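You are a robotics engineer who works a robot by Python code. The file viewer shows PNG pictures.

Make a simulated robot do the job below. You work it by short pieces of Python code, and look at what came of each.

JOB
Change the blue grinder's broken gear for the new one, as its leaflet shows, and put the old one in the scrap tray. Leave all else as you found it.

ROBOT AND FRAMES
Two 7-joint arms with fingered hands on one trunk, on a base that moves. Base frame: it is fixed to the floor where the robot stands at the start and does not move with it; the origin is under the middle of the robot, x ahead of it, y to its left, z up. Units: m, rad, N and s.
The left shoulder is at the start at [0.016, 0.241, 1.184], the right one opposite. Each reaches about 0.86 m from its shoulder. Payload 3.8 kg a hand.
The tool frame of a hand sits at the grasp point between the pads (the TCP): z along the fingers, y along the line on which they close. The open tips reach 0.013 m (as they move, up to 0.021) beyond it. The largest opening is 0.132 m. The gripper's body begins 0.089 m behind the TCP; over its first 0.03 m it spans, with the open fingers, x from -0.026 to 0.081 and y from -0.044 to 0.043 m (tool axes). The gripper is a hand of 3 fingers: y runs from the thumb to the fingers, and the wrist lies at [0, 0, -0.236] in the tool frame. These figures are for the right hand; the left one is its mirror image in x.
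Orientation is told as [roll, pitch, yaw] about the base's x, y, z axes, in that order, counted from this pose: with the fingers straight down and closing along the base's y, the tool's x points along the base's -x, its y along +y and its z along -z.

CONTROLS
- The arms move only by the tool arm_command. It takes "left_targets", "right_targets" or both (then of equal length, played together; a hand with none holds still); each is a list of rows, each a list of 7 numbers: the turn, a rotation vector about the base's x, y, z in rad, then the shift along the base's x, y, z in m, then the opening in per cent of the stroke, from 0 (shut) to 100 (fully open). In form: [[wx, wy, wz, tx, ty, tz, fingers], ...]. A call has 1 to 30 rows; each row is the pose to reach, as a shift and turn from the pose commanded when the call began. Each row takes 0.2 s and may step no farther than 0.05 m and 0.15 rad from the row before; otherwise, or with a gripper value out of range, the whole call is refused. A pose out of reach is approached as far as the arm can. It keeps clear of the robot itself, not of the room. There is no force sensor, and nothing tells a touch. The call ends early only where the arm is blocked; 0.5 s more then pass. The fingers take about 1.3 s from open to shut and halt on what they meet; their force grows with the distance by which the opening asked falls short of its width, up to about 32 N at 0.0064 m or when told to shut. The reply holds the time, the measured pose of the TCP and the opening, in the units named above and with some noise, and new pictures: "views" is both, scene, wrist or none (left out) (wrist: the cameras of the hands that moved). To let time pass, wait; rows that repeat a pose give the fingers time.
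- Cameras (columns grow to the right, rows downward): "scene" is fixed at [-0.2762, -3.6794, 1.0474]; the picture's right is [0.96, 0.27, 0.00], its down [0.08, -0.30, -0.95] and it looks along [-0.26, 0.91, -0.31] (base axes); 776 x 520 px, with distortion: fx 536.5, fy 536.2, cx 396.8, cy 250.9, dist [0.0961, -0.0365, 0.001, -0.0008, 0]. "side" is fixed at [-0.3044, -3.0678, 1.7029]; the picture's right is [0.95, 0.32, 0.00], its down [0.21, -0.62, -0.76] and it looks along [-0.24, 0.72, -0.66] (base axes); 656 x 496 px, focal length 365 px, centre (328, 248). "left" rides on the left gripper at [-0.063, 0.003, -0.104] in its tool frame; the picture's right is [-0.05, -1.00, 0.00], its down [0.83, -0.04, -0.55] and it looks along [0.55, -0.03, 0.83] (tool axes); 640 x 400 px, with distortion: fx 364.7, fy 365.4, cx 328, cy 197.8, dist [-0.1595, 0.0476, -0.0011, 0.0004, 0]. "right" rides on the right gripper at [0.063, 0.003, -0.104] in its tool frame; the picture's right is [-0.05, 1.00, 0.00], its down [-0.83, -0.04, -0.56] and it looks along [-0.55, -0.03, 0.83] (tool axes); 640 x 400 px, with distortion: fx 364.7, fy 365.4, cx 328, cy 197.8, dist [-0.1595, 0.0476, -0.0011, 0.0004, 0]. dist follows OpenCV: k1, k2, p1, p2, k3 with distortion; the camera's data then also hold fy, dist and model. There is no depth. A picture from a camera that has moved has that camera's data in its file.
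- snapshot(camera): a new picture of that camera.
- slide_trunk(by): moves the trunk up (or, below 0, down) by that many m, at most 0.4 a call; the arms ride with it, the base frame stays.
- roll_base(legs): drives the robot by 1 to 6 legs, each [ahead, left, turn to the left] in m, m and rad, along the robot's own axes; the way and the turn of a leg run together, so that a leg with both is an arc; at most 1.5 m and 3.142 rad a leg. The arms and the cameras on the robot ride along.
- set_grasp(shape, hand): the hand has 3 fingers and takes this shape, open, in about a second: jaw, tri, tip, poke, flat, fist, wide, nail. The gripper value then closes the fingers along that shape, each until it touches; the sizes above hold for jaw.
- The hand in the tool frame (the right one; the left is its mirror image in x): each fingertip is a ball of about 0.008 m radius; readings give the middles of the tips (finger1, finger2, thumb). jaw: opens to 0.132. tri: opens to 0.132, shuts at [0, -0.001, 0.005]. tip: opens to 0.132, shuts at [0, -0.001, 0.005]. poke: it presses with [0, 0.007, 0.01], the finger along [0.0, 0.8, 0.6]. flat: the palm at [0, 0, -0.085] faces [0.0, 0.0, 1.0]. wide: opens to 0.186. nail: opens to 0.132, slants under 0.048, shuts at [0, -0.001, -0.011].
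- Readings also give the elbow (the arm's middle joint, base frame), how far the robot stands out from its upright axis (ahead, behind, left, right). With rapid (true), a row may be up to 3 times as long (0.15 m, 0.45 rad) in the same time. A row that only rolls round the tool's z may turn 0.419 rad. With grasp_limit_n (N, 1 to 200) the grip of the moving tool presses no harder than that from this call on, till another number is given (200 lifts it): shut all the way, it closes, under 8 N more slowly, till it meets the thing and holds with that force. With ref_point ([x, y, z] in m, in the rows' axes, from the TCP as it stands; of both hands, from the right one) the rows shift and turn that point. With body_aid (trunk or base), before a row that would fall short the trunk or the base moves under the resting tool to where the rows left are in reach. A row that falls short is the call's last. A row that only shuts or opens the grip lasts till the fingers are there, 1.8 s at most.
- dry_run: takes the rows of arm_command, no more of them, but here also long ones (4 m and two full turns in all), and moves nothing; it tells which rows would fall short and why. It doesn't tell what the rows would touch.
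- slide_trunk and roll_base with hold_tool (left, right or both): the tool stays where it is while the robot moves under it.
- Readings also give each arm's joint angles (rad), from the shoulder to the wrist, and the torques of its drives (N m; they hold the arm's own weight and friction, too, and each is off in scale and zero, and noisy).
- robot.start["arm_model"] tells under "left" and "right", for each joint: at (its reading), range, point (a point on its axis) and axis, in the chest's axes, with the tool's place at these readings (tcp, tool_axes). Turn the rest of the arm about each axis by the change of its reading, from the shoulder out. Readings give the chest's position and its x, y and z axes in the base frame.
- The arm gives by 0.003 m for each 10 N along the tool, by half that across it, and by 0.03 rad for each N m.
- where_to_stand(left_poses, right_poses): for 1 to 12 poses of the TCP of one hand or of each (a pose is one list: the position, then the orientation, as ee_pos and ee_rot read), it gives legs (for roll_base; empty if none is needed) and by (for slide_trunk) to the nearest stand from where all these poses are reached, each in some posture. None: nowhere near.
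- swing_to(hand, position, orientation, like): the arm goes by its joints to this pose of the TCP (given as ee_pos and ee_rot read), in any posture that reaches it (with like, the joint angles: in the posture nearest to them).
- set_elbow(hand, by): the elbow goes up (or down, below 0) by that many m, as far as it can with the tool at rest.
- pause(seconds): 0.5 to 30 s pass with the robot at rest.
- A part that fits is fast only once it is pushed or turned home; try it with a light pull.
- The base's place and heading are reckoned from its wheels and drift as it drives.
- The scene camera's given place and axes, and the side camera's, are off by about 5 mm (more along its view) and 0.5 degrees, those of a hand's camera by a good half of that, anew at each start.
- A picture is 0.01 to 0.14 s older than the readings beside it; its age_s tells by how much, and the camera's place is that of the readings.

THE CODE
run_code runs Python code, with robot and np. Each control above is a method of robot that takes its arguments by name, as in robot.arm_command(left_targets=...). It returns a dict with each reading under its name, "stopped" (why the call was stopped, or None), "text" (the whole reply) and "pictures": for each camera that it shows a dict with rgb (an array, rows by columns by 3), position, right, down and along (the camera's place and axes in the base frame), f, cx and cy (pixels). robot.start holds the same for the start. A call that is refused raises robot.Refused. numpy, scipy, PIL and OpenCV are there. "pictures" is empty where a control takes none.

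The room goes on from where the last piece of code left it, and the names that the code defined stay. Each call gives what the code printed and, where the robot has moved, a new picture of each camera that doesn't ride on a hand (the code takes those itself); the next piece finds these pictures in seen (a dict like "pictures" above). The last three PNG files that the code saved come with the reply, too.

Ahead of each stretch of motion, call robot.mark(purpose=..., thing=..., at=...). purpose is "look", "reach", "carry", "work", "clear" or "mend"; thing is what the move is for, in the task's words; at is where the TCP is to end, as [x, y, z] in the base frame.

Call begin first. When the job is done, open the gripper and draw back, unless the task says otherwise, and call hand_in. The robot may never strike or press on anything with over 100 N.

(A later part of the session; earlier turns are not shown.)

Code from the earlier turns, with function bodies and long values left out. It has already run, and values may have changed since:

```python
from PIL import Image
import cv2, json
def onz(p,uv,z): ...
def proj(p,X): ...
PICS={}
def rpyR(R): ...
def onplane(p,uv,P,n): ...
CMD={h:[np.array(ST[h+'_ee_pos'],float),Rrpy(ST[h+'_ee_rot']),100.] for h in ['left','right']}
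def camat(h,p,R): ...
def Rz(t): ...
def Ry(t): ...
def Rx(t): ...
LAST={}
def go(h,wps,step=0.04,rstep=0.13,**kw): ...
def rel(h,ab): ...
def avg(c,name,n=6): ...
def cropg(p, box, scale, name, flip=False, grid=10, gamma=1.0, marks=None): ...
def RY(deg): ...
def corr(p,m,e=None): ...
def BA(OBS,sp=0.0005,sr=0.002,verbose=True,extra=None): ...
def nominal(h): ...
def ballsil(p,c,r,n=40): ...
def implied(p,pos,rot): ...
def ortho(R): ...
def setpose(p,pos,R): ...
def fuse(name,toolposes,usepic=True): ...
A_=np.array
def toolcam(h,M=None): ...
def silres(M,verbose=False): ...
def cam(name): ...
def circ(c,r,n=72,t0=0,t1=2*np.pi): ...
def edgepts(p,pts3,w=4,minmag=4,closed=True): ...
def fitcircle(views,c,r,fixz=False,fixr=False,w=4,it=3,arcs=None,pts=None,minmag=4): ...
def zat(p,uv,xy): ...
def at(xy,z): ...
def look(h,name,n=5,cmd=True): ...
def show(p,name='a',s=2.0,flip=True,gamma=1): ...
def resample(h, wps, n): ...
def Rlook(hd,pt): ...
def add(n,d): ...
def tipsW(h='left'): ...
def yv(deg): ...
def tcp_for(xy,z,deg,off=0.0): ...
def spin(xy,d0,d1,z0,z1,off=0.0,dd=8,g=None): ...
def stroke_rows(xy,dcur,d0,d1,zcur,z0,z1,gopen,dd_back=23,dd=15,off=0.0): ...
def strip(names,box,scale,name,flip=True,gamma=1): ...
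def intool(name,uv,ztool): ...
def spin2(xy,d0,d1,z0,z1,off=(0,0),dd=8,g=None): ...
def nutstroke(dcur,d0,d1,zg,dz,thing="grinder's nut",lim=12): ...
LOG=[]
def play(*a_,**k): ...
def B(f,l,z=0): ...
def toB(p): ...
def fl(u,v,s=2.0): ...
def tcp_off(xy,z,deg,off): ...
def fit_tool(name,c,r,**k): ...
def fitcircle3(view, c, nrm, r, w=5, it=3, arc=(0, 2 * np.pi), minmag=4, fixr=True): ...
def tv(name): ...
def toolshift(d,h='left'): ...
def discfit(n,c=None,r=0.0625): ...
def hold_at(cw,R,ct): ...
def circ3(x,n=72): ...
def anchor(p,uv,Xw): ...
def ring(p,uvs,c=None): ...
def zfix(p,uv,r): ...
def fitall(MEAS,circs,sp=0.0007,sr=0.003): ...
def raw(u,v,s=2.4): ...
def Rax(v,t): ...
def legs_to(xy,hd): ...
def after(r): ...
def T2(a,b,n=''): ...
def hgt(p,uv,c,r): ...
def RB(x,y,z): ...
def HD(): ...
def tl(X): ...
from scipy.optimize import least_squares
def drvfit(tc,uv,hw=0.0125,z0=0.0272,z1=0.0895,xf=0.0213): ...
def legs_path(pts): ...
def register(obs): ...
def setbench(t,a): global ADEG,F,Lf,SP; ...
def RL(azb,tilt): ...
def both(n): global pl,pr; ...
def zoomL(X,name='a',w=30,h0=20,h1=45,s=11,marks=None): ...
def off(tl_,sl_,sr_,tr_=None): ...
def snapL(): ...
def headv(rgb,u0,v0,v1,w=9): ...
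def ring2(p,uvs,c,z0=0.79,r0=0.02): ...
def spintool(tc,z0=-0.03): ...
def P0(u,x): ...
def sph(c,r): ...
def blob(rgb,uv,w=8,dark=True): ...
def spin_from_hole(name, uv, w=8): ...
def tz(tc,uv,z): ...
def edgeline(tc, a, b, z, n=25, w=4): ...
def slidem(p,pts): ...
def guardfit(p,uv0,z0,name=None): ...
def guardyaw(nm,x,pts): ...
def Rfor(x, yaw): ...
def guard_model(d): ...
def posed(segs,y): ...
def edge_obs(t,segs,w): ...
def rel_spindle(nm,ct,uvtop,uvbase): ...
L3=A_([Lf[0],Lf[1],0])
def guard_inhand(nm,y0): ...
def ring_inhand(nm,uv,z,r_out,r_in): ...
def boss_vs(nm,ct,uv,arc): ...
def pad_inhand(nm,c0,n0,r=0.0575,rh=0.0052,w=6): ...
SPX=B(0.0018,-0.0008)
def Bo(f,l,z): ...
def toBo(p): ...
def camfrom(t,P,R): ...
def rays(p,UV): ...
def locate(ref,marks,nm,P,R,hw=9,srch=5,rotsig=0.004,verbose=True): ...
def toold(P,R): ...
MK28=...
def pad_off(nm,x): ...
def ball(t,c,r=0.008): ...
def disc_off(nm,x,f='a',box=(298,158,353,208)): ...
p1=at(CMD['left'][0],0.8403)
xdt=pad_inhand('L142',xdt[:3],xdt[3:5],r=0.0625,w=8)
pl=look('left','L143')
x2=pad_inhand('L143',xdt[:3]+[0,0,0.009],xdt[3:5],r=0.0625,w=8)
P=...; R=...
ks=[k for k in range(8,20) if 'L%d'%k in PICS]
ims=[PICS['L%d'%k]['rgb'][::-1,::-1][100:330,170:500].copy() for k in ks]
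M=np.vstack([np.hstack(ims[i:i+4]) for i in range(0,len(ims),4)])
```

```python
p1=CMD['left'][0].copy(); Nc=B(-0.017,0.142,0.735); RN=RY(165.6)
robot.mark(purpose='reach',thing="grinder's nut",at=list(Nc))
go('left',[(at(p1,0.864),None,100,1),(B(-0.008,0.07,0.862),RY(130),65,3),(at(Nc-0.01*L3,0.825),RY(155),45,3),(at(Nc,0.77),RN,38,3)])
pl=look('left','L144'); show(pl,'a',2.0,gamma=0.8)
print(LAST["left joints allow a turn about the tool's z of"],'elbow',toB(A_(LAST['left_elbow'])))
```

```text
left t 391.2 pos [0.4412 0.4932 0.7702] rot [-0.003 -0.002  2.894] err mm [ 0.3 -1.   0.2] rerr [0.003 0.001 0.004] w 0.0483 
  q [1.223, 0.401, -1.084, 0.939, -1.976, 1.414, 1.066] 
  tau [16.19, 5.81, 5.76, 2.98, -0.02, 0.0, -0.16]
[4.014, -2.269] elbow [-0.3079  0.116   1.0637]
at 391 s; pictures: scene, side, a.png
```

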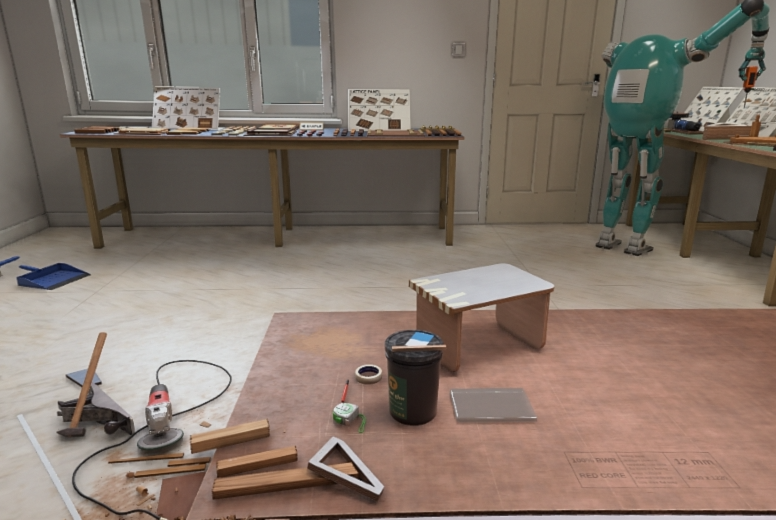

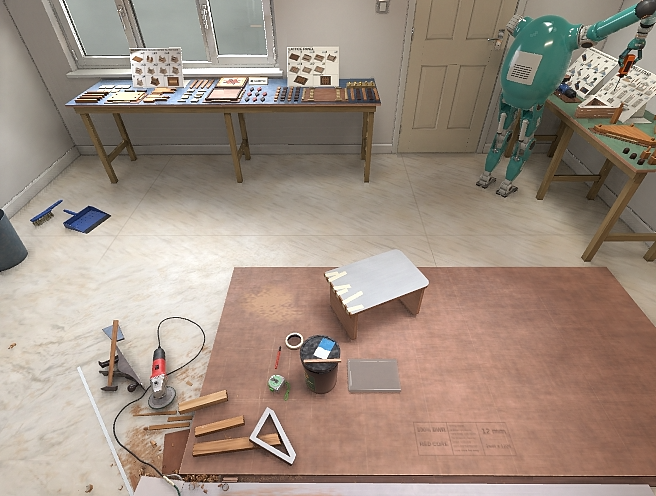

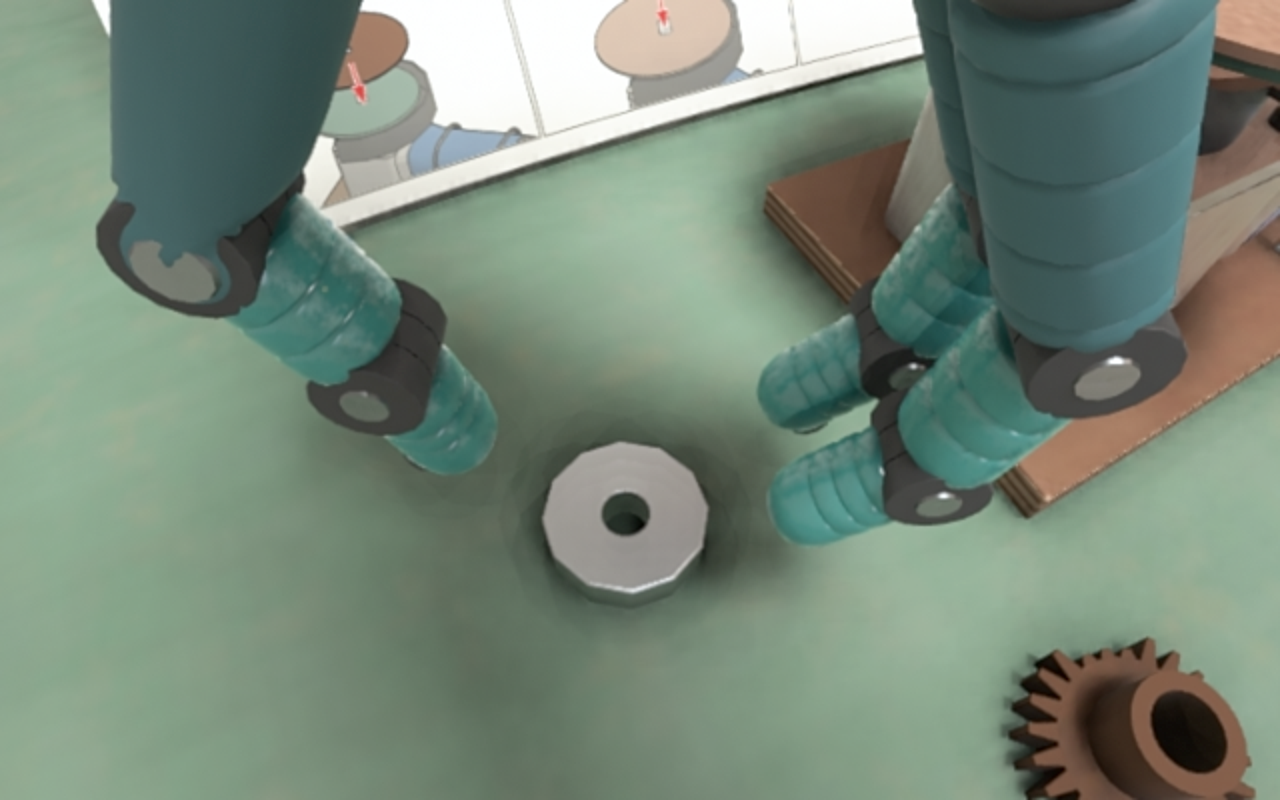

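```python
def gon(R_,n=12,k=5):
    segs=[]
    for i in range(n):
        a0,a1=2*np.pi*i/n,2*np.pi*(i+1)/n; P0=R_*A_([np.cos(a0),np.sin(a0),0]);P1=R_*A_([np.cos(a1),np.sin(a1),0]); segs.append(P0+(P1-P0)*np.linspace(0.2,0.8,k)[:,None])
    return segs
def nutfit(t,c0,free_z=True,R_=0.0179,tilt=False):
    best=None
    for a0 in np.radians([0,10,20]):
        y=np.r_[c0,0,0,a0]; m=gon(R_)+[circ([0,0,0],0.0053,24)]
        for w in (4,2.5,1.5):
            o=edge_obs(t,posed(m,y),w); y0=y.copy()
            def f(v):
                S=posed(m,v); U=proj(t,A_([S[k][j] for k,j,_,_ in o])); return np.r_[((U-A_([q[2] for q in o]))*A_([q[3] for q in o])).sum(1),(v[2]-c0[2])*(100 if free_z else 1e5),v[3:5]*(10 if tilt else 1e3)]
            s=least_squares(f,y,loss='cauchy',f_scale=0.4,x_scale=[.001]*3+[.01]*3); y=s.x
        e=np.mean(np.minimum(np.abs(s.fun[:-3]),1))
        if best is None or e<best[0]: best=(e,y)
    return best[1],best[0]
p=cam('L144'); y,e=nutfit(p,onz(p,fl(625,514),0.732)); print(np.round(y,4),toB(y[:3]),np.degrees(y[5])%30,e); YN=y.copy()
cropg(p,(275,85,380,190),8,'a',flip=True,gamma=0.8,marks=[proj(p,np.vstack(posed(gon(0.0179)+[circ([0,0,0],0.0053,24)],y)))])
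for nm in('L12','L13','L14','L8'):
    t=tv(nm); y,e=nutfit(t,A_([0,0.001,0.003]),tilt=True); print(nm,np.round(y,4),np.degrees(y[5])%30,e)
print(PICS['L144']['tool'][0]-CMD['left'][0])
```

```text
[ 0.4411  0.4944  0.7334 -0.      0.      0.3887] [-0.0168  0.1421  0.7334] 22.26933767489686 0.1495947590061487
L12 [-0.0011  0.0025  0.0003  0.0095  0.0126 -0.1148] 23.421024616816464 0.15316120105718586
L13 [-0.0005  0.0023  0.0016  0.0298  0.0023  0.3986] 22.836816435653894 0.2932543163595466
L14 [-0.0011  0.0024  0.0005 -0.0046 -0.0086  0.4106] 23.526654886540772 0.22054402474447404
L8 [-0.0014  0.0014  0.0012 -0.0003  0.0014  0.2338] 13.397704858623152 0.13672847056886905
[ 0.0004 -0.0008 -0.    ]
at 391 s; pictures: a.png
```

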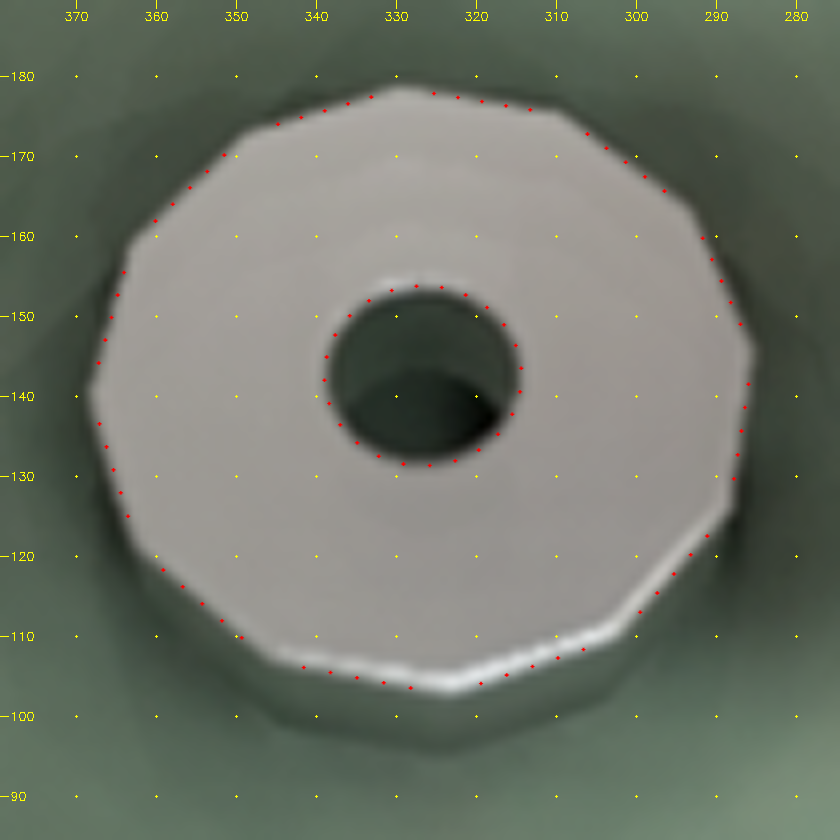

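```python
t=tv('L144'); kn=onplane(t,fl(1107,378),A_([-0.023,0,0]),A_([1.,0,0])); print('knuckle',kn)
assert kn[1]<0.055
RN=RY(187.3); Pn=at(YN[:2],0.7345)-RN@A_([-0.0003,0.001,0])+A_([-0.0006,0.0002,0])
go('left',[(Pn+[0,0,0.014],RN,36,3),(Pn,RN,35,2)])
go('left',[(None,None,0,1),(None,None,0,3)],grasp_limit_n=12); print(LAST['left_fingertips'])
pl=look('left','L145',cmd=False); show(pl,'a',2.0,gamma=0.8)
yn,e=nutfit(tv('L145'),A_([0,0.001,0.002]),tilt=True); print(np.round(yn,4),np.degrees(yn[5])%30,e)
```

```text
knuckle [-0.023   0.0509 -0.0485]
left t 392.5 pos [0.4424 0.4948 0.7341] rot [ 0.003  0.007 -3.012] err mm [ 1.7 -0.8 -0.4] rerr [-0.002 -0.007  0.002] w 0.0465 
  q [1.187, 0.342, -1.066, 0.822, -2.012, 1.347, 1.377] 
  tau [16.12, 5.17, 4.86, 3.07, 0.03, 0.0, -0.2]
left t 394.4 pos [0.4424 0.4948 0.7344] rot [ 0.003  0.007 -3.012] err mm [ 1.7 -0.8 -0.1] rerr [-0.002 -0.007  0.002] w 0.027 
  q [1.187, 0.344, -1.068, 0.824, -2.014, 1.347, 1.377] 
  tau [16.64, 4.71, 5.23, 3.04, 0.04, -0.03, -0.18]
[[-0.0123, 0.0218, 0.0051], [0.012, 0.0224, 0.0049], [-0.0004, -0.0216, 0.0039]]
[0.0003 0.0024 0.0026 0.0171 0.0013 0.2412] 13.820172070048484 0.15288631235095992
at 394 s; pictures: scene, side, a.png
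```

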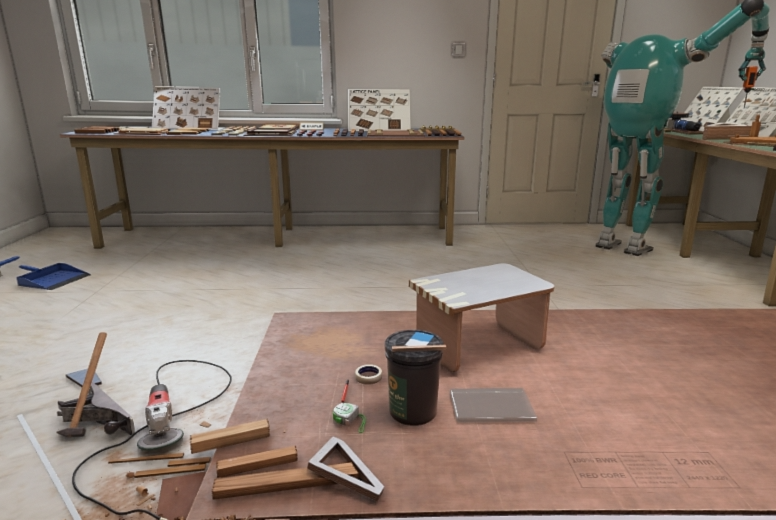

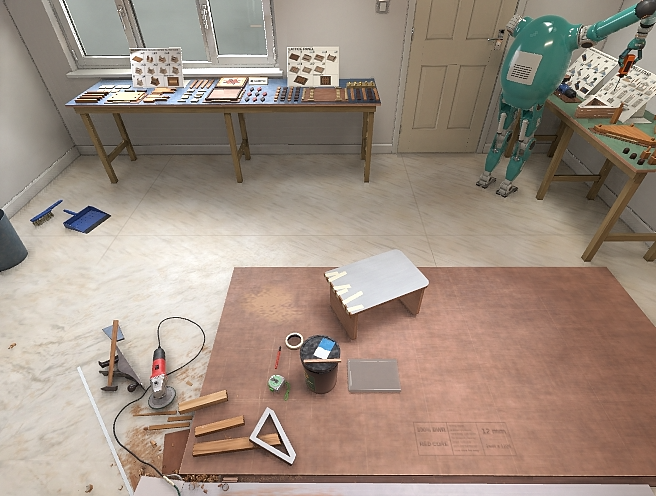

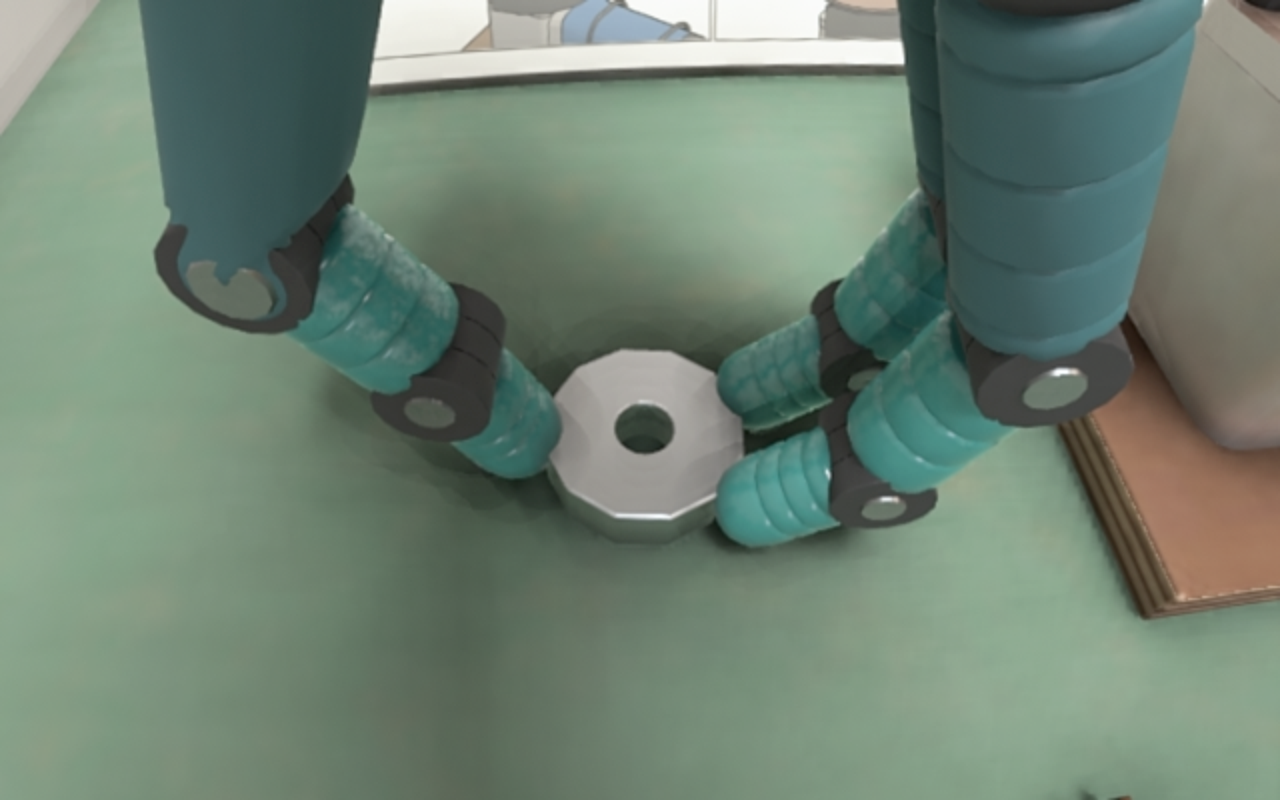

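```python
robot.mark(purpose='carry',thing="grinder's nut",at=list(at(SPX,0.849)))
p0=CMD['left'][0].copy()
go('left',[(p0+[0,0,0.008],None,0,1),(p0+[0,0,0.018],None,0,1)],quiet=True); print(LAST['left_width']); assert LAST['left_width']>0.024
RN2=RY(235); Ph=hold_at(at(SPX,0.8555),RN2,yn[:3])
go('left',[(at(p0,0.80),RY(195),0,2),(at(p0-0.015*L3,0.855),RY(207),0,2),(at(Ph+0.06*L3,0.87),RY(222),0,2),(at(Ph+0.005*L3,0.869),RN2,0,2),(Ph,RN2,0,3)])
pl=look('left','L146'); show(pl,'a',2.0,gamma=0.8)
yn,e=nutfit(tv('L146'),yn[:3],tilt=True); print(np.round(yn,4),np.degrees(yn[5])%30,e)
print(LAST["left joints allow a turn about the tool's z of"])
```

```text
0.027
left t 397.7 pos [0.497  0.3645 0.8596] rot [ 0.     0.004 -2.181] err mm [1.7 1.6 1.5] rerr [ 0.003 -0.002  0.001] w 0.0266 
  q [1.258, 0.293, -0.955, 1.312, -2.065, 1.717, 2.662] 
  tau [15.54, 3.41, 7.3, 3.09, 0.07, -0.06, -0.18]
[0.0005 0.0024 0.0028 0.0129 0.011  0.2317] 13.273420314902769 0.20631193608480147
[5.76, -0.524]
at 398 s; pictures: scene, side, a.png
```

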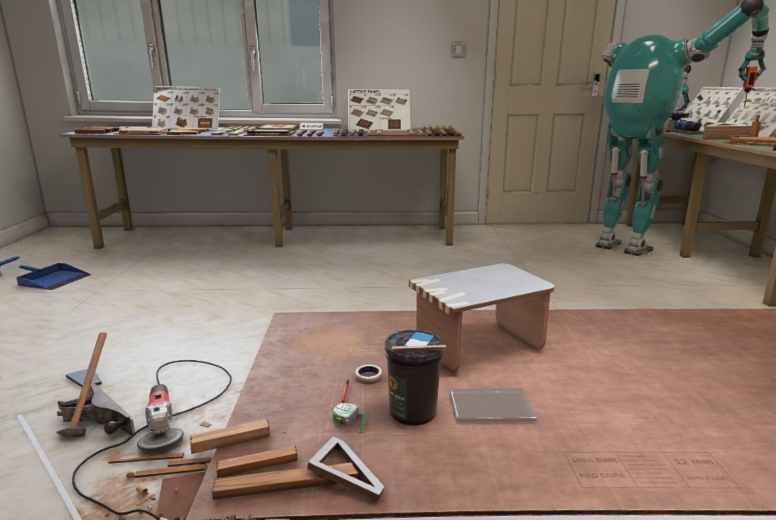

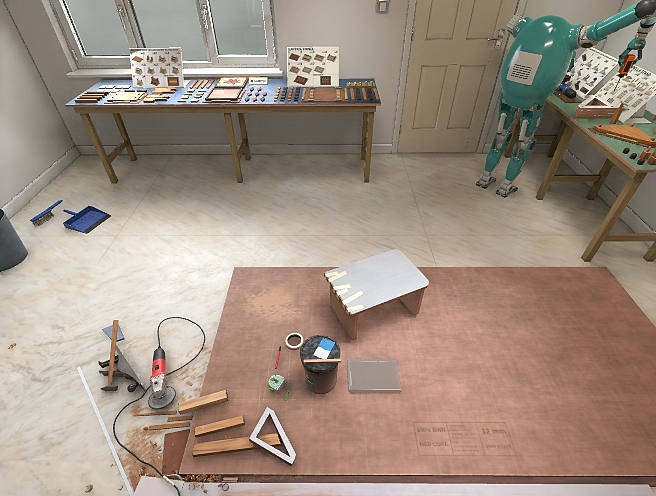

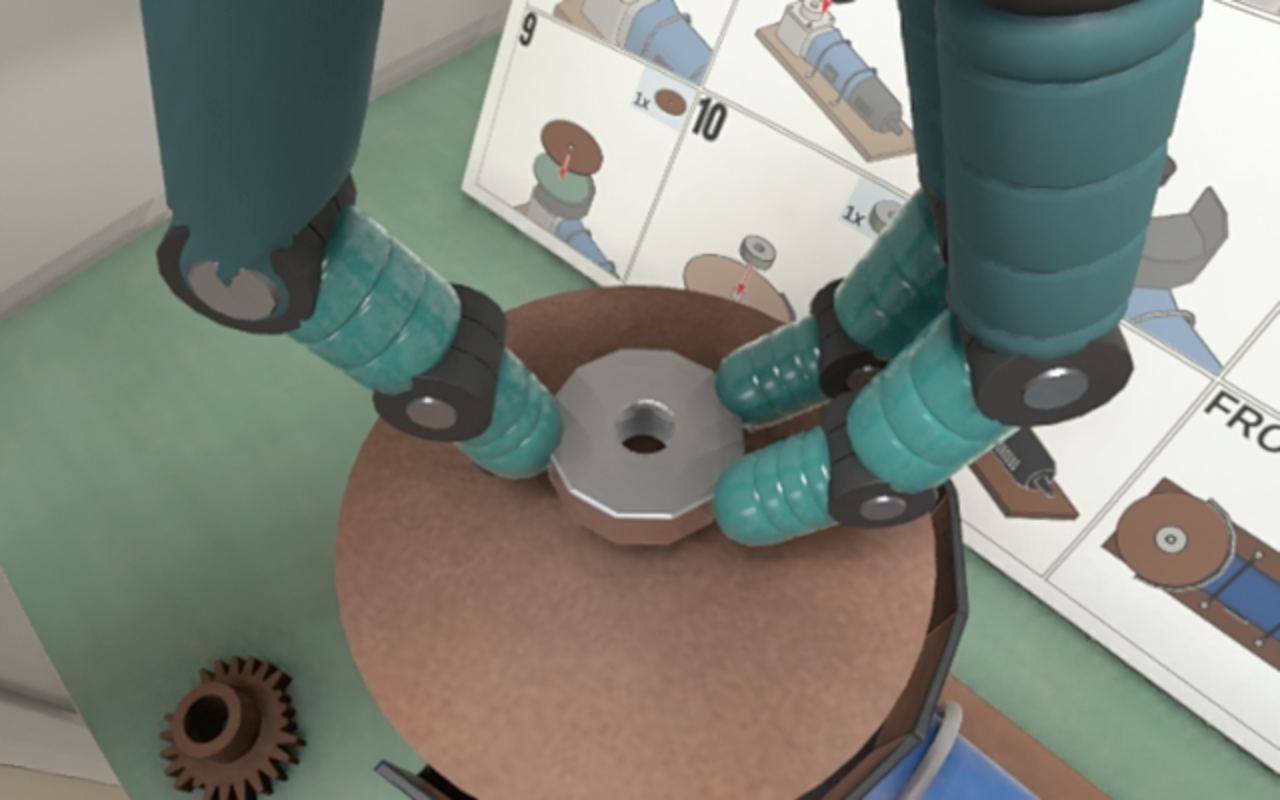

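```python
def disc_fit_tool(nm,zd,c0=None):
    t=tv(nm); P,R=PICS[nm]['tool']; n=R.T@A_([0,0,-1.]); x=np.r_[(0,0.0015,zd) if c0 is None else c0,n[0]/n[2],n[1]/n[2],0.0625]
    hand=lambda u:(((u[0]>375)&(u[1]>155)&~((u[0]>452)&(u[1]<180)))|((u[0]<285)&(u[1]>120)&(u[1]<262)&(u[0]<240)))
    n0=x[3:5].copy()
    for w in (9,4,2,1.5):
        E=A_([u for u in edgepts(t,circ3(x,144),w=w,minmag=6) if not hand(u)]); d=rays(t,E); o=t['position']
        def f(y):
            nn=A_([y[3],y[4],1.]); nn/=np.linalg.norm(nn); Q=o+d*(((y[:3]-o)@nn)/(d@nn))[:,None]; return np.r_[(np.linalg.norm(Q-y[:3],axis=1)-0.0625)*1000,(y[3:5]-n0)*100]
        s=least_squares(f,x[:5],loss='cauchy',f_scale=0.2,x_scale=[.001]*3+[.01]*2); x=np.r_[s.x,0.0625]
    return x,E,np.median(np.abs(s.fun))
def nut_off(nm,y0,zd,f=None,verbose=True):
    t=tv(nm); y,e=nutfit(t,y0[:3],tilt=True); x,E,e2=disc_fit_tool(nm,zd); P,R=PICS[nm]['tool']
    nn=A_([x[3],x[4],1.]); nn/=np.linalg.norm(nn); dv=x[:3]-y[:3]; h=dv@nn; lat=dv-h*nn; w=R@lat
    if verbose: print(nm,'nut',np.round(y[:5],4),'ang',round(np.degrees(y[5])%30,1),'disc',np.round(x[:5],4),'top over disc mm',round(h*1000,2),'disc-nut tool mm',np.round(lat[:2]*1000,2),'world',np.round(w[:2]*1000,2),'e',round(e,2),round(e2,2))
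    if f: cropg(t,(140,0,490,300),3,f,flip=True,gamma=0.8,marks=[E,proj(t,circ3(x,72)),proj(t,np.vstack(posed(gon(0.0179),y)))],grid=20)
    return y,x,h,w
for nm,zd in(('L12',0.02),('L11',0.0185),('L10',0.017),('L9',0.016),('L8',0.0145),('L7',0.015),('L6',0.014)): nut_off(nm,A_([-0.001,0.002,0.001]),zd,'b' if nm=='L12' else None)
yn,xq,h,w=nut_off('L146',yn,0.030,'a')
```

```text
L12 nut [-0.0011  0.0025  0.0003  0.0091  0.0131] ang 23.4 disc [-0.0009  0.003   0.0202  0.0012  0.0005] top over disc mm 19.82 disc-nut tool mm [0.14 0.48] world [ 0.43 -0.27] e 0.17 0.04
L11 nut [-0.0007  0.0024  0.0014  0.0013  0.0139] ang 20.9 disc [-0.0007  0.0028  0.0181  0.0012  0.002 ] top over disc mm 16.64 disc-nut tool mm [0.06 0.38] world [ 0.3  -0.24] e 0.16 0.04
L10 nut [-0.0018  0.0018  0.0016  0.0007  0.0096] ang 17.9 disc [-0.0018  0.0022  0.017  -0.0032 -0.0001] top over disc mm 15.43 disc-nut tool mm [0.11 0.36] world [ 0.33 -0.17] e 0.15 0.04
L9 nut [-0.0009  0.0018  0.0018  0.0014  0.0159] ang 16.0 disc [-0.0008  0.0022  0.0157 -0.0017  0.0021] top over disc mm 13.9 disc-nut tool mm [0.05 0.37] world [ 0.26 -0.26] e 0.16 0.05
L8 nut [-0.0014  0.0014  0.0012 -0.0004  0.0012] ang 13.4 disc [-0.0014  0.0014  0.0143  0.     -0.0021] top over disc mm 13.13 disc-nut tool mm [0.01 0.01] world [0.01 0.01] e 0.14 0.05
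L7 nut [-0.0005  0.0021  0.0037 -0.1285  0.1995] ang 28.8 disc [-0.0024  0.0016  0.015  -0.0026  0.0034] top over disc mm 11.3 disc-nut tool mm [-1.91 -0.56] world [-1.91 -0.55] e 0.3 0.06
L6 nut [-0.0013  0.0022  0.0017 -0.116   0.2136] ang 22.3 disc [-0.0028  0.0023  0.0138 -0.0031 -0.0099] top over disc mm 12.05 disc-nut tool mm [-1.49  0.21] world [1.14 0.98] e 0.31 0.04
L146 nut [0.0005 0.0024 0.0028 0.0128 0.011 ] ang 13.3 disc [-0.0017  0.0014  0.0308 -0.0031  0.0007] top over disc mm 27.95 disc-nut tool mm [-2.12 -1.09] world [-2.11 -1.11] e 0.21 0.03
at 398 s; pictures: b.png, a.png
```

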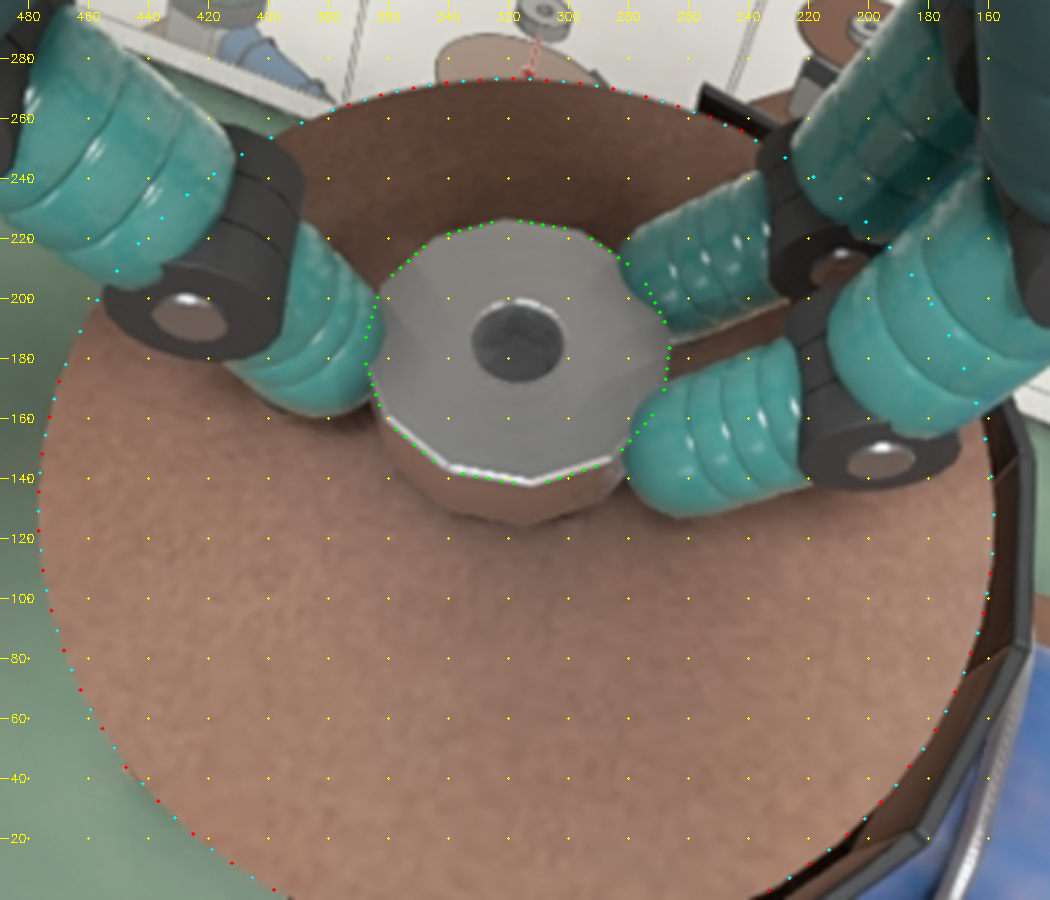

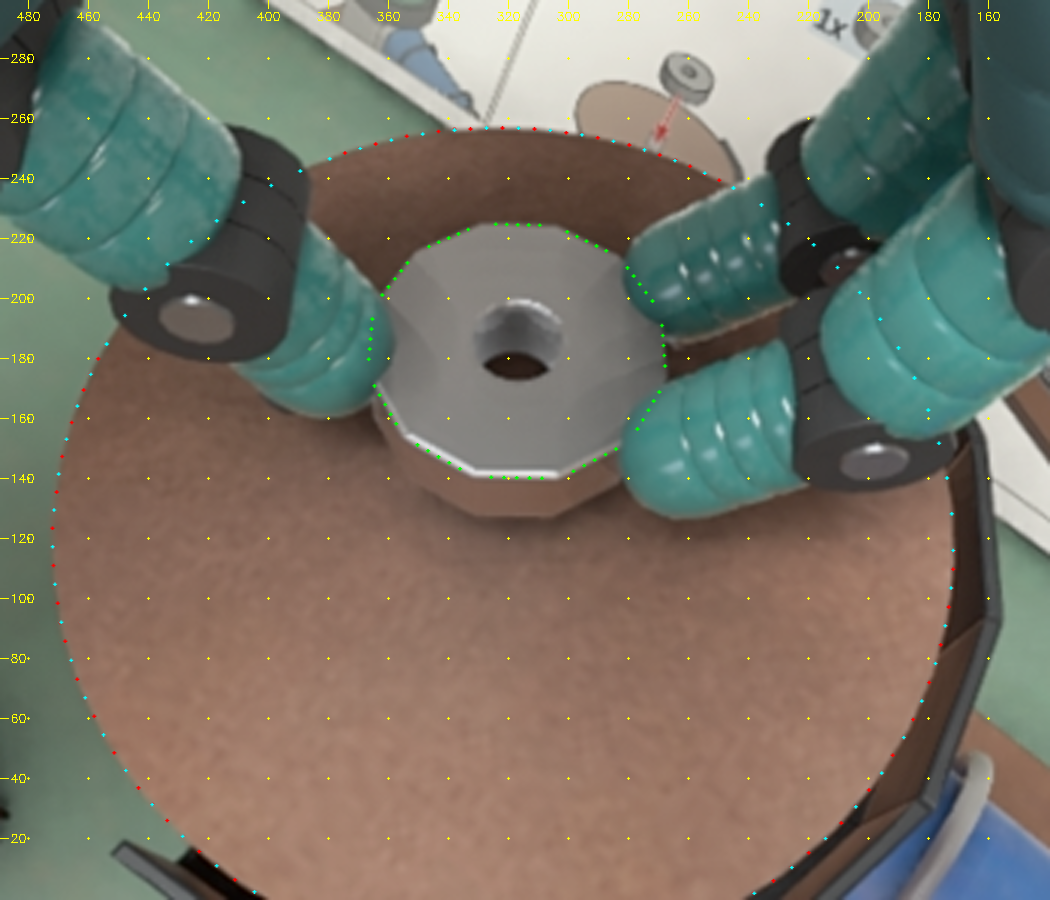

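```python
p1=CMD['left'][0]+A_([-0.0014,-0.0006,-0.003])
go('left',[(p1,None,0,2),(None,None,0,1)])
pl=look('left','L147'); yn,xq,h,w=nut_off('L147',yn,0.027,'a')
```

```text
left t 398.4 pos [0.4942 0.3613 0.855 ] rot [ 0.     0.004 -2.181] err mm [ 0.3 -1.  -0.1] rerr [ 0.003 -0.002  0.001] w 0.0266 
  q [1.248, 0.298, -0.958, 1.328, -2.068, 1.716, 2.669] 
  tau [15.76, 3.17, 7.0, 3.22, -0.01, -0.07, -0.19]
L147 nut [0.0005 0.0024 0.0028 0.0134 0.0107] ang 13.2 disc [ 0.0017  0.0028  0.0271 -0.0023  0.0001] top over disc mm 24.3 disc-nut tool mm [1.29 0.32] world [1.   0.87] e 0.19 0.03
at 398 s; pictures: scene, side, a.png
```

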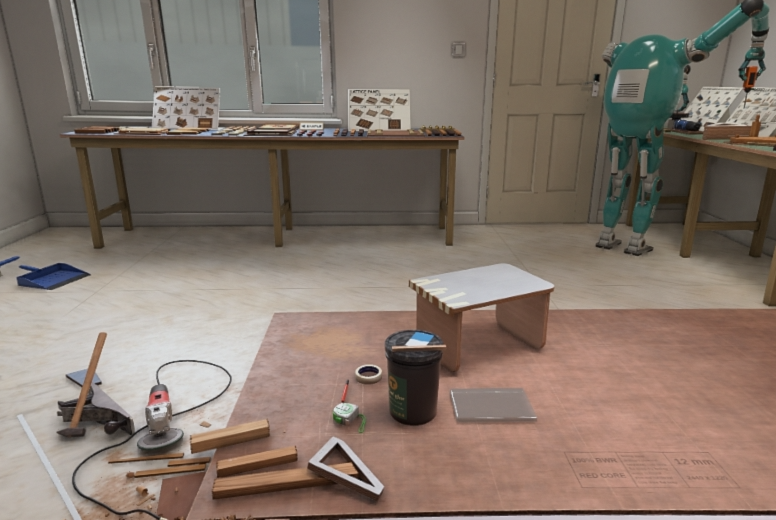

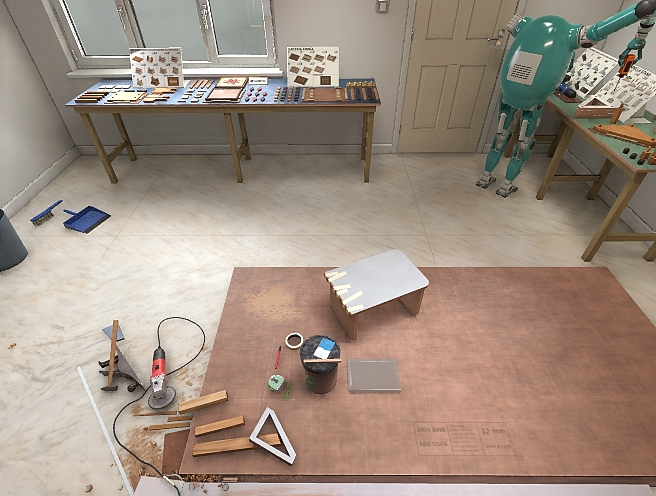

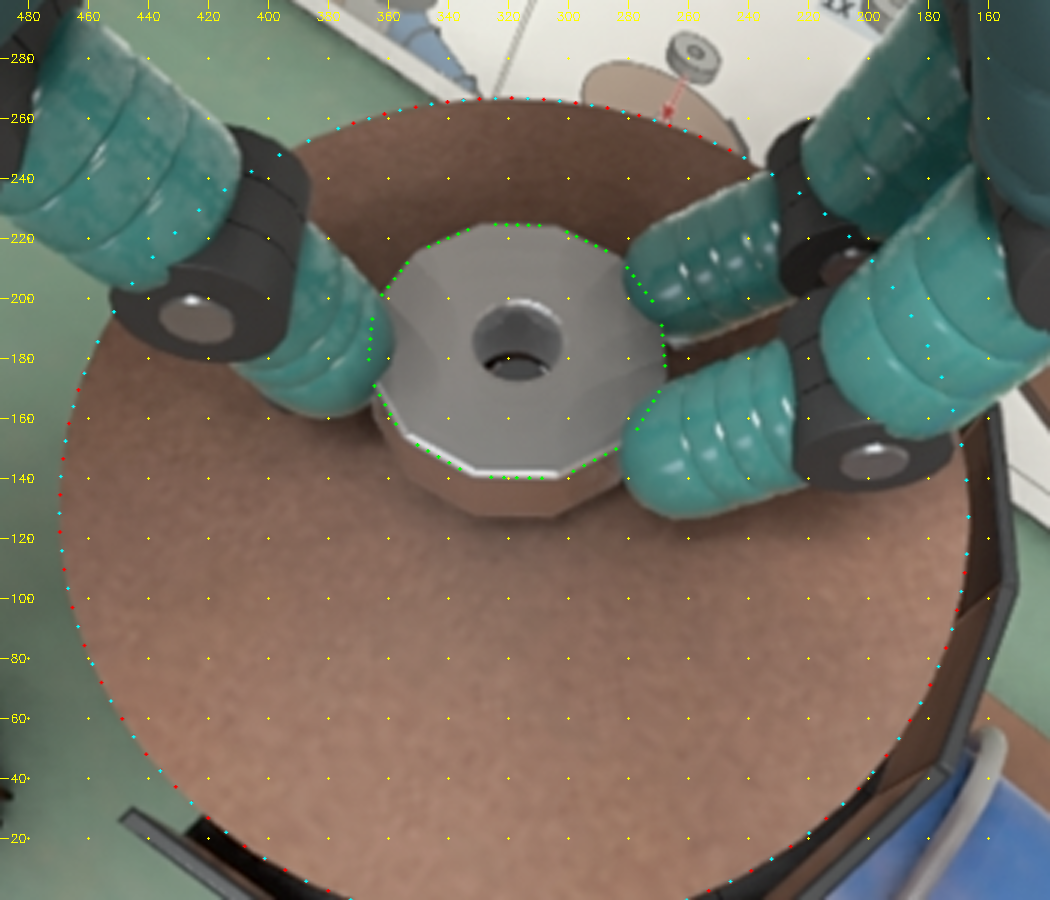

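```python
p1=CMD['left'][0]+A_([0.0005,0.0007,0])
go('left',[(p1+[0,0,-0.001],None,0,2),(p1+[0,0,-0.0078],None,0,3),(None,None,0,1)])
pl=look('left','L148'); yn,xq,h,w=nut_off('L148',yn,0.020,'a')
```

```text
left t 399.7 pos [0.4963 0.3622 0.8485] rot [ 0.002  0.004 -2.182] err mm [ 1.9 -0.8  1.2] rerr [ 0.002 -0.004 -0.   ] w 0.0265 
  q [1.243, 0.291, -0.965, 1.311, -2.075, 1.7, 2.658] 
  tau [14.75, 4.27, 6.87, 3.02, -0.52, -0.29, -0.18]
L148 nut [0.0001 0.0022 0.0025 0.0025 0.0065] ang 13.4 disc [ 0.0006  0.002   0.0202 -0.003  -0.0013] top over disc mm 17.77 disc-nut tool mm [ 0.51 -0.23] world [0.11 0.55] e 0.17 0.04
at 400 s; pictures: scene, side, a.png
```

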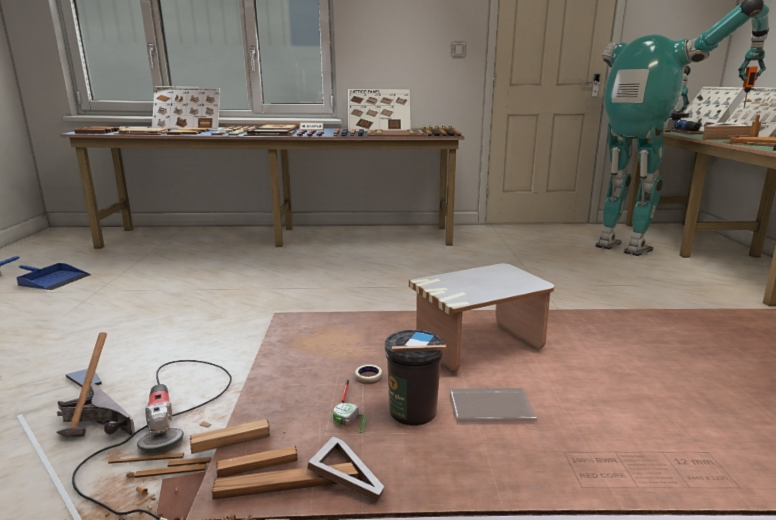

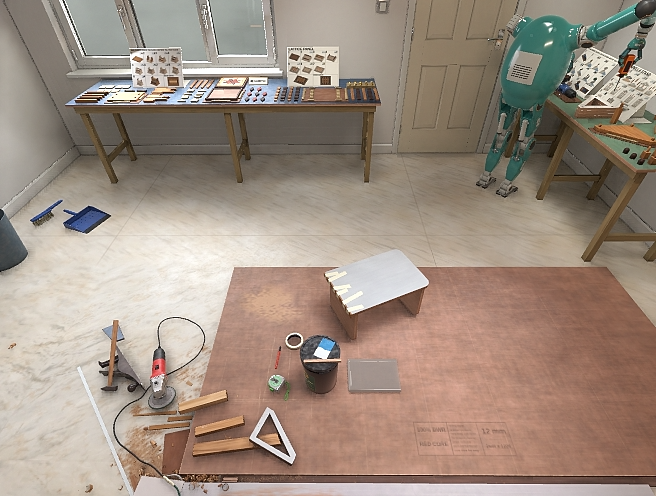

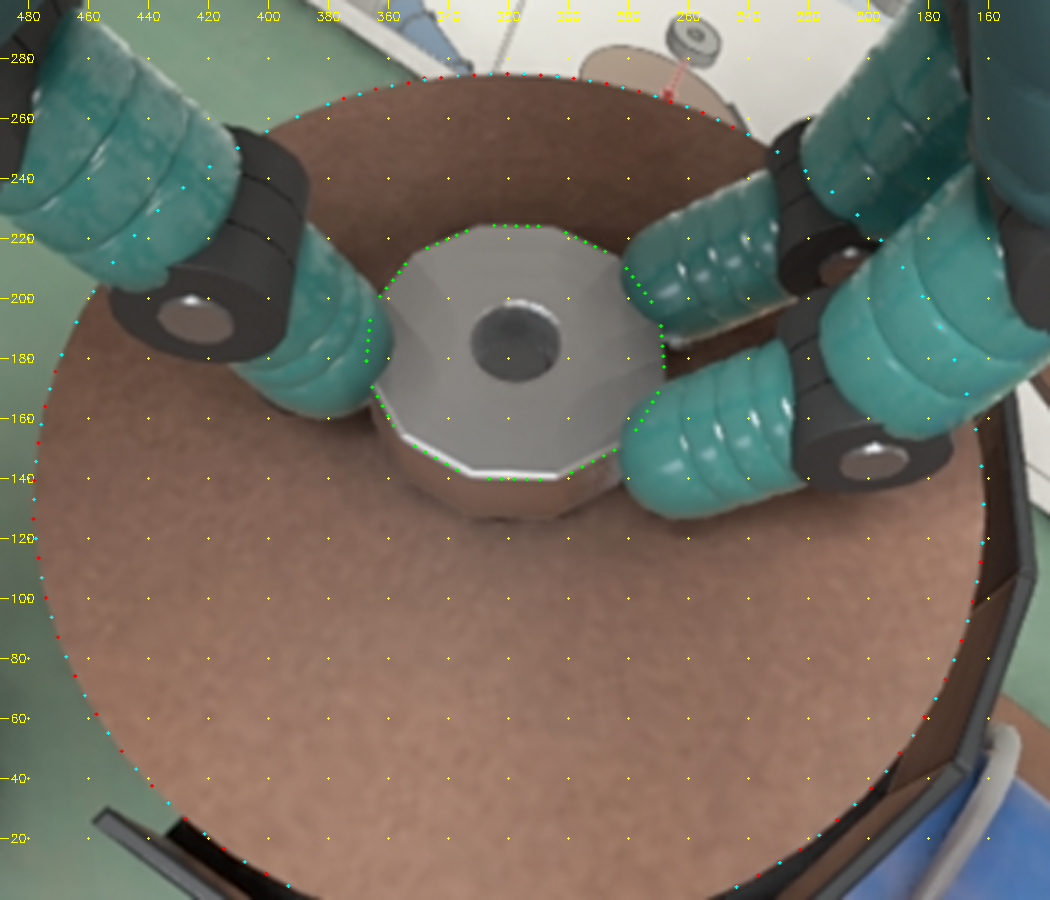

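```python
NC=A_([0.4972,0.3614,0]); NOFF=(0.0002,0.0021)
robot.mark(purpose='work',thing="grinder's nut",at=list(at(NC,0.8448)))
play(left=spin2(NC,235,-80,0.8464,0.8446,NOFF,16))
print(LAST['left_fingertips'],LAST["left joints allow a turn about the tool's z of"])
pl=look('left','L149'); yn,xq,h,w=nut_off('L149',yn,0.019,'a')
```

```text
left t 404.2 pos [0.4951 0.3601 0.8476] rot [ 0.002 -0.001 -1.401] err mm [-0.1 -0.7  3. ] rerr [-0.001 -0.002 -0.005] w 0.0263 
  q [1.494, 0.401, -1.384, 1.316, -1.702, 1.398, -2.74] 
  tau [14.33, 3.88, 5.9, 0.27, 0.16, -0.01, -0.28]
[[-0.0123, 0.0218, 0.0051], [0.0119, 0.023, 0.0041], [-0.0004, -0.0216, 0.0039]] [0.175, -6.109]
L149 nut [ 0.0002  0.0025  0.0018 -0.0006  0.0035] ang 11.4 disc [ 0.0008  0.0024  0.0182 -0.0013 -0.0015] top over disc mm 16.36 disc-nut tool mm [ 0.64 -0.14] world [-0.24  0.61] e 0.13 0.04
at 404 s; pictures: scene, side, a.png
```

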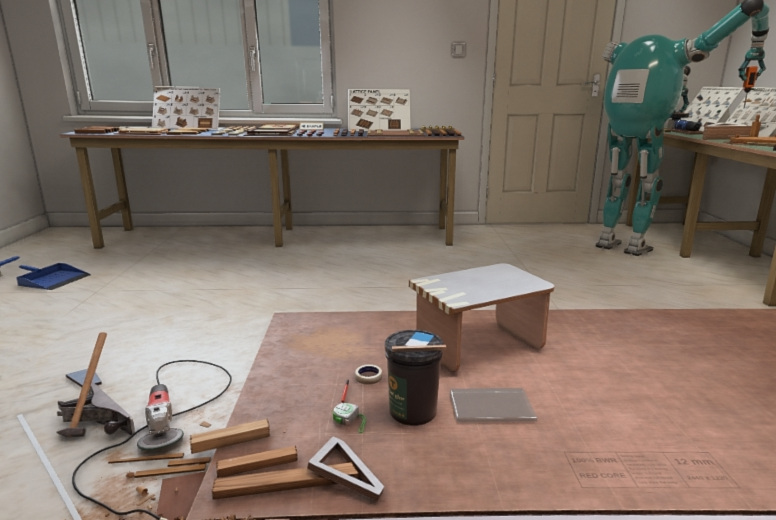

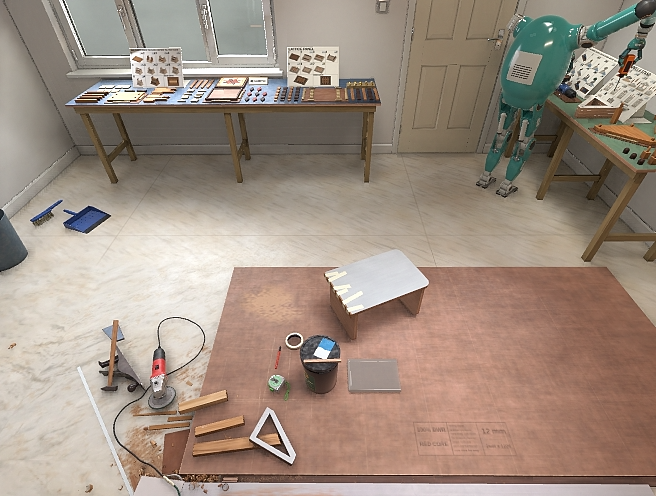

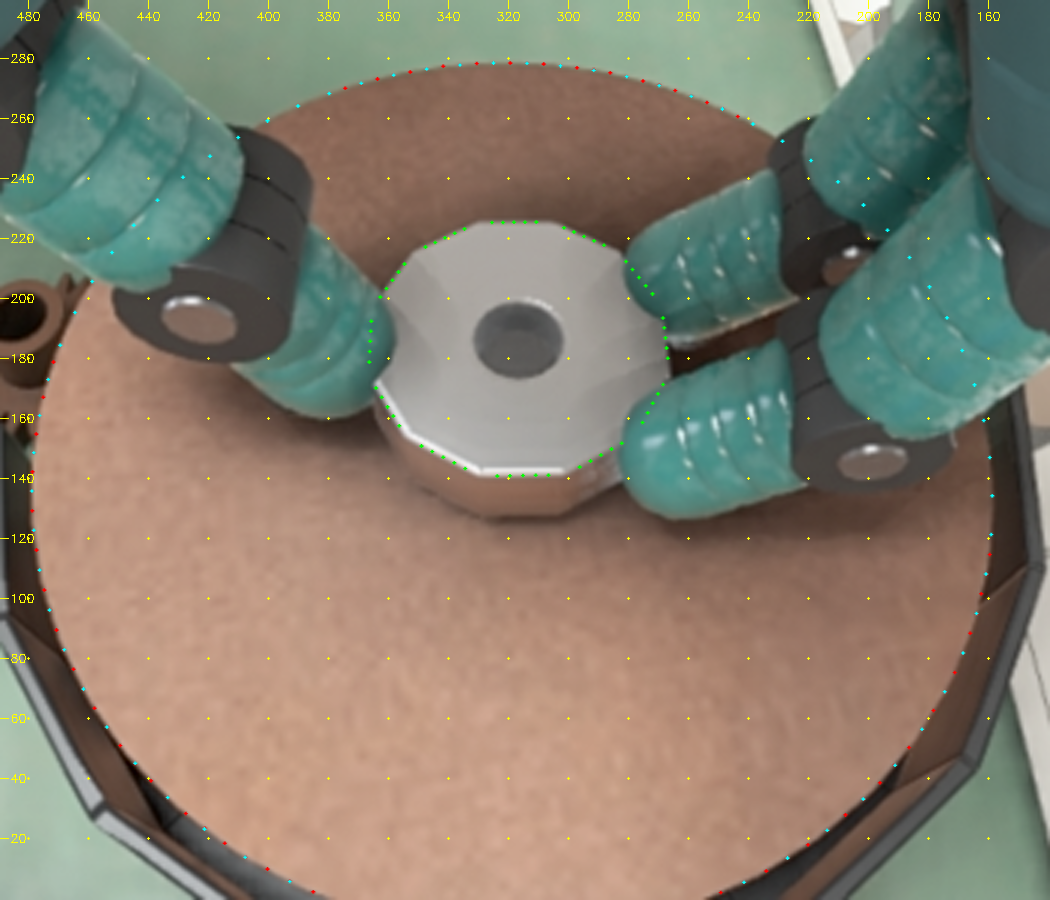

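```python
for nm in('L3','L4','L5','L6','L7','L8'):
    if nm in PICS:
        P,R=PICS[nm]['tool']; print(nm,np.round(toBo(P),4),round(np.degrees(np.arctan2(-R[0,1],R[1,1])),1),PICS[nm].get('tips'))
ims=[PICS['L%d'%k]['rgb'][::-1,::-1][120:300,200:460].copy() for k in (5,6,7,8) if 'L%d'%k in PICS]
M=np.vstack([np.hstack(ims[:2]),np.hstack(ims[2:])]); Image.fromarray(cv2.resize((255*(M/255.)**0.8).astype(np.uint8),None,fx=2.6,fy=2.6,interpolation=cv2.INTER_CUBIC)).save('a.png')
for nm in('L6','L7','L8'):
    t=tv(nm); x,E,e2=disc_fit_tool(nm,0.014)
    for z0 in (0.001,0.002,0.003):
        y,e=nutfit(t,x[:3]*[1,1,0]+[0,0,z0],tilt=False); print(nm,np.round(y,4),round(np.degrees(y[5])%30,1),round(e,3),'over disc',round((x[2]-y[2])*1000,2))
```

```text
L3 [0.0061 0.0051 0.9702] 107.1 None
L4 [-0.0006  0.0005  0.8719] -87.4 [[-0.012, 0.0357, 0.0057], [0.0114, 0.036, 0.0059], [0.0001, -0.0374, 0.0036]]
L5 [-0.0013 -0.      0.8425] -87.3 [[-0.012, 0.0224, 0.0052], [0.0117, 0.0235, 0.0053], [0.0, -0.0237, 0.0035]]
L6 [-0.0013 -0.0019  0.8428] 32.5 [[-0.0128, 0.0207, 0.0041], [0.0119, 0.0172, 0.0054], [-0.0001, -0.0171, 0.003]]
L7 [0.0008 0.0008 0.8439] -147.6 [[-0.0128, 0.0207, 0.0041], [0.0119, 0.0172, 0.0054], [0.0006, -0.0179, 0.0041]]
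L8 [-0.001   0.0012  0.8432] -96.9 [[-0.0114, 0.0219, 0.0045], [0.012, 0.0222, 0.0048], [0.0007, -0.024, 0.0042]]
L6 [-0.001   0.0024  0.0055 -0.     -0.     -0.1207] 23.1 0.247 over disc 8.32
L6 [-0.001   0.0024  0.0055 -0.     -0.      0.4042] 23.2 0.242 over disc 8.32
L6 [-0.001   0.0025  0.0055 -0.     -0.      0.4044] 23.2 0.271 over disc 8.34
L7 [-0.0029  0.0016  0.002  -0.      0.     -0.1232] 22.9 0.192 over disc 13.0
L7 [-0.0029  0.0016  0.0021  0.      0.     -0.1252] 22.8 0.209 over disc 12.97
L7 [-0.0029  0.0016  0.0021 -0.      0.     -0.1244] 22.9 0.193 over disc 12.95
L8 [-0.0014  0.0014  0.0011 -0.      0.      0.2335] 13.4 0.136 over disc 13.18
L8 [-0.0014  0.0014  0.0011 -0.      0.      0.2335] 13.4 0.136 over disc 13.18
L8 [-0.0014  0.0014  0.0012 -0.      0.      0.2335] 13.4 0.136 over disc 13.18
at 404 s; pictures: a.png
```

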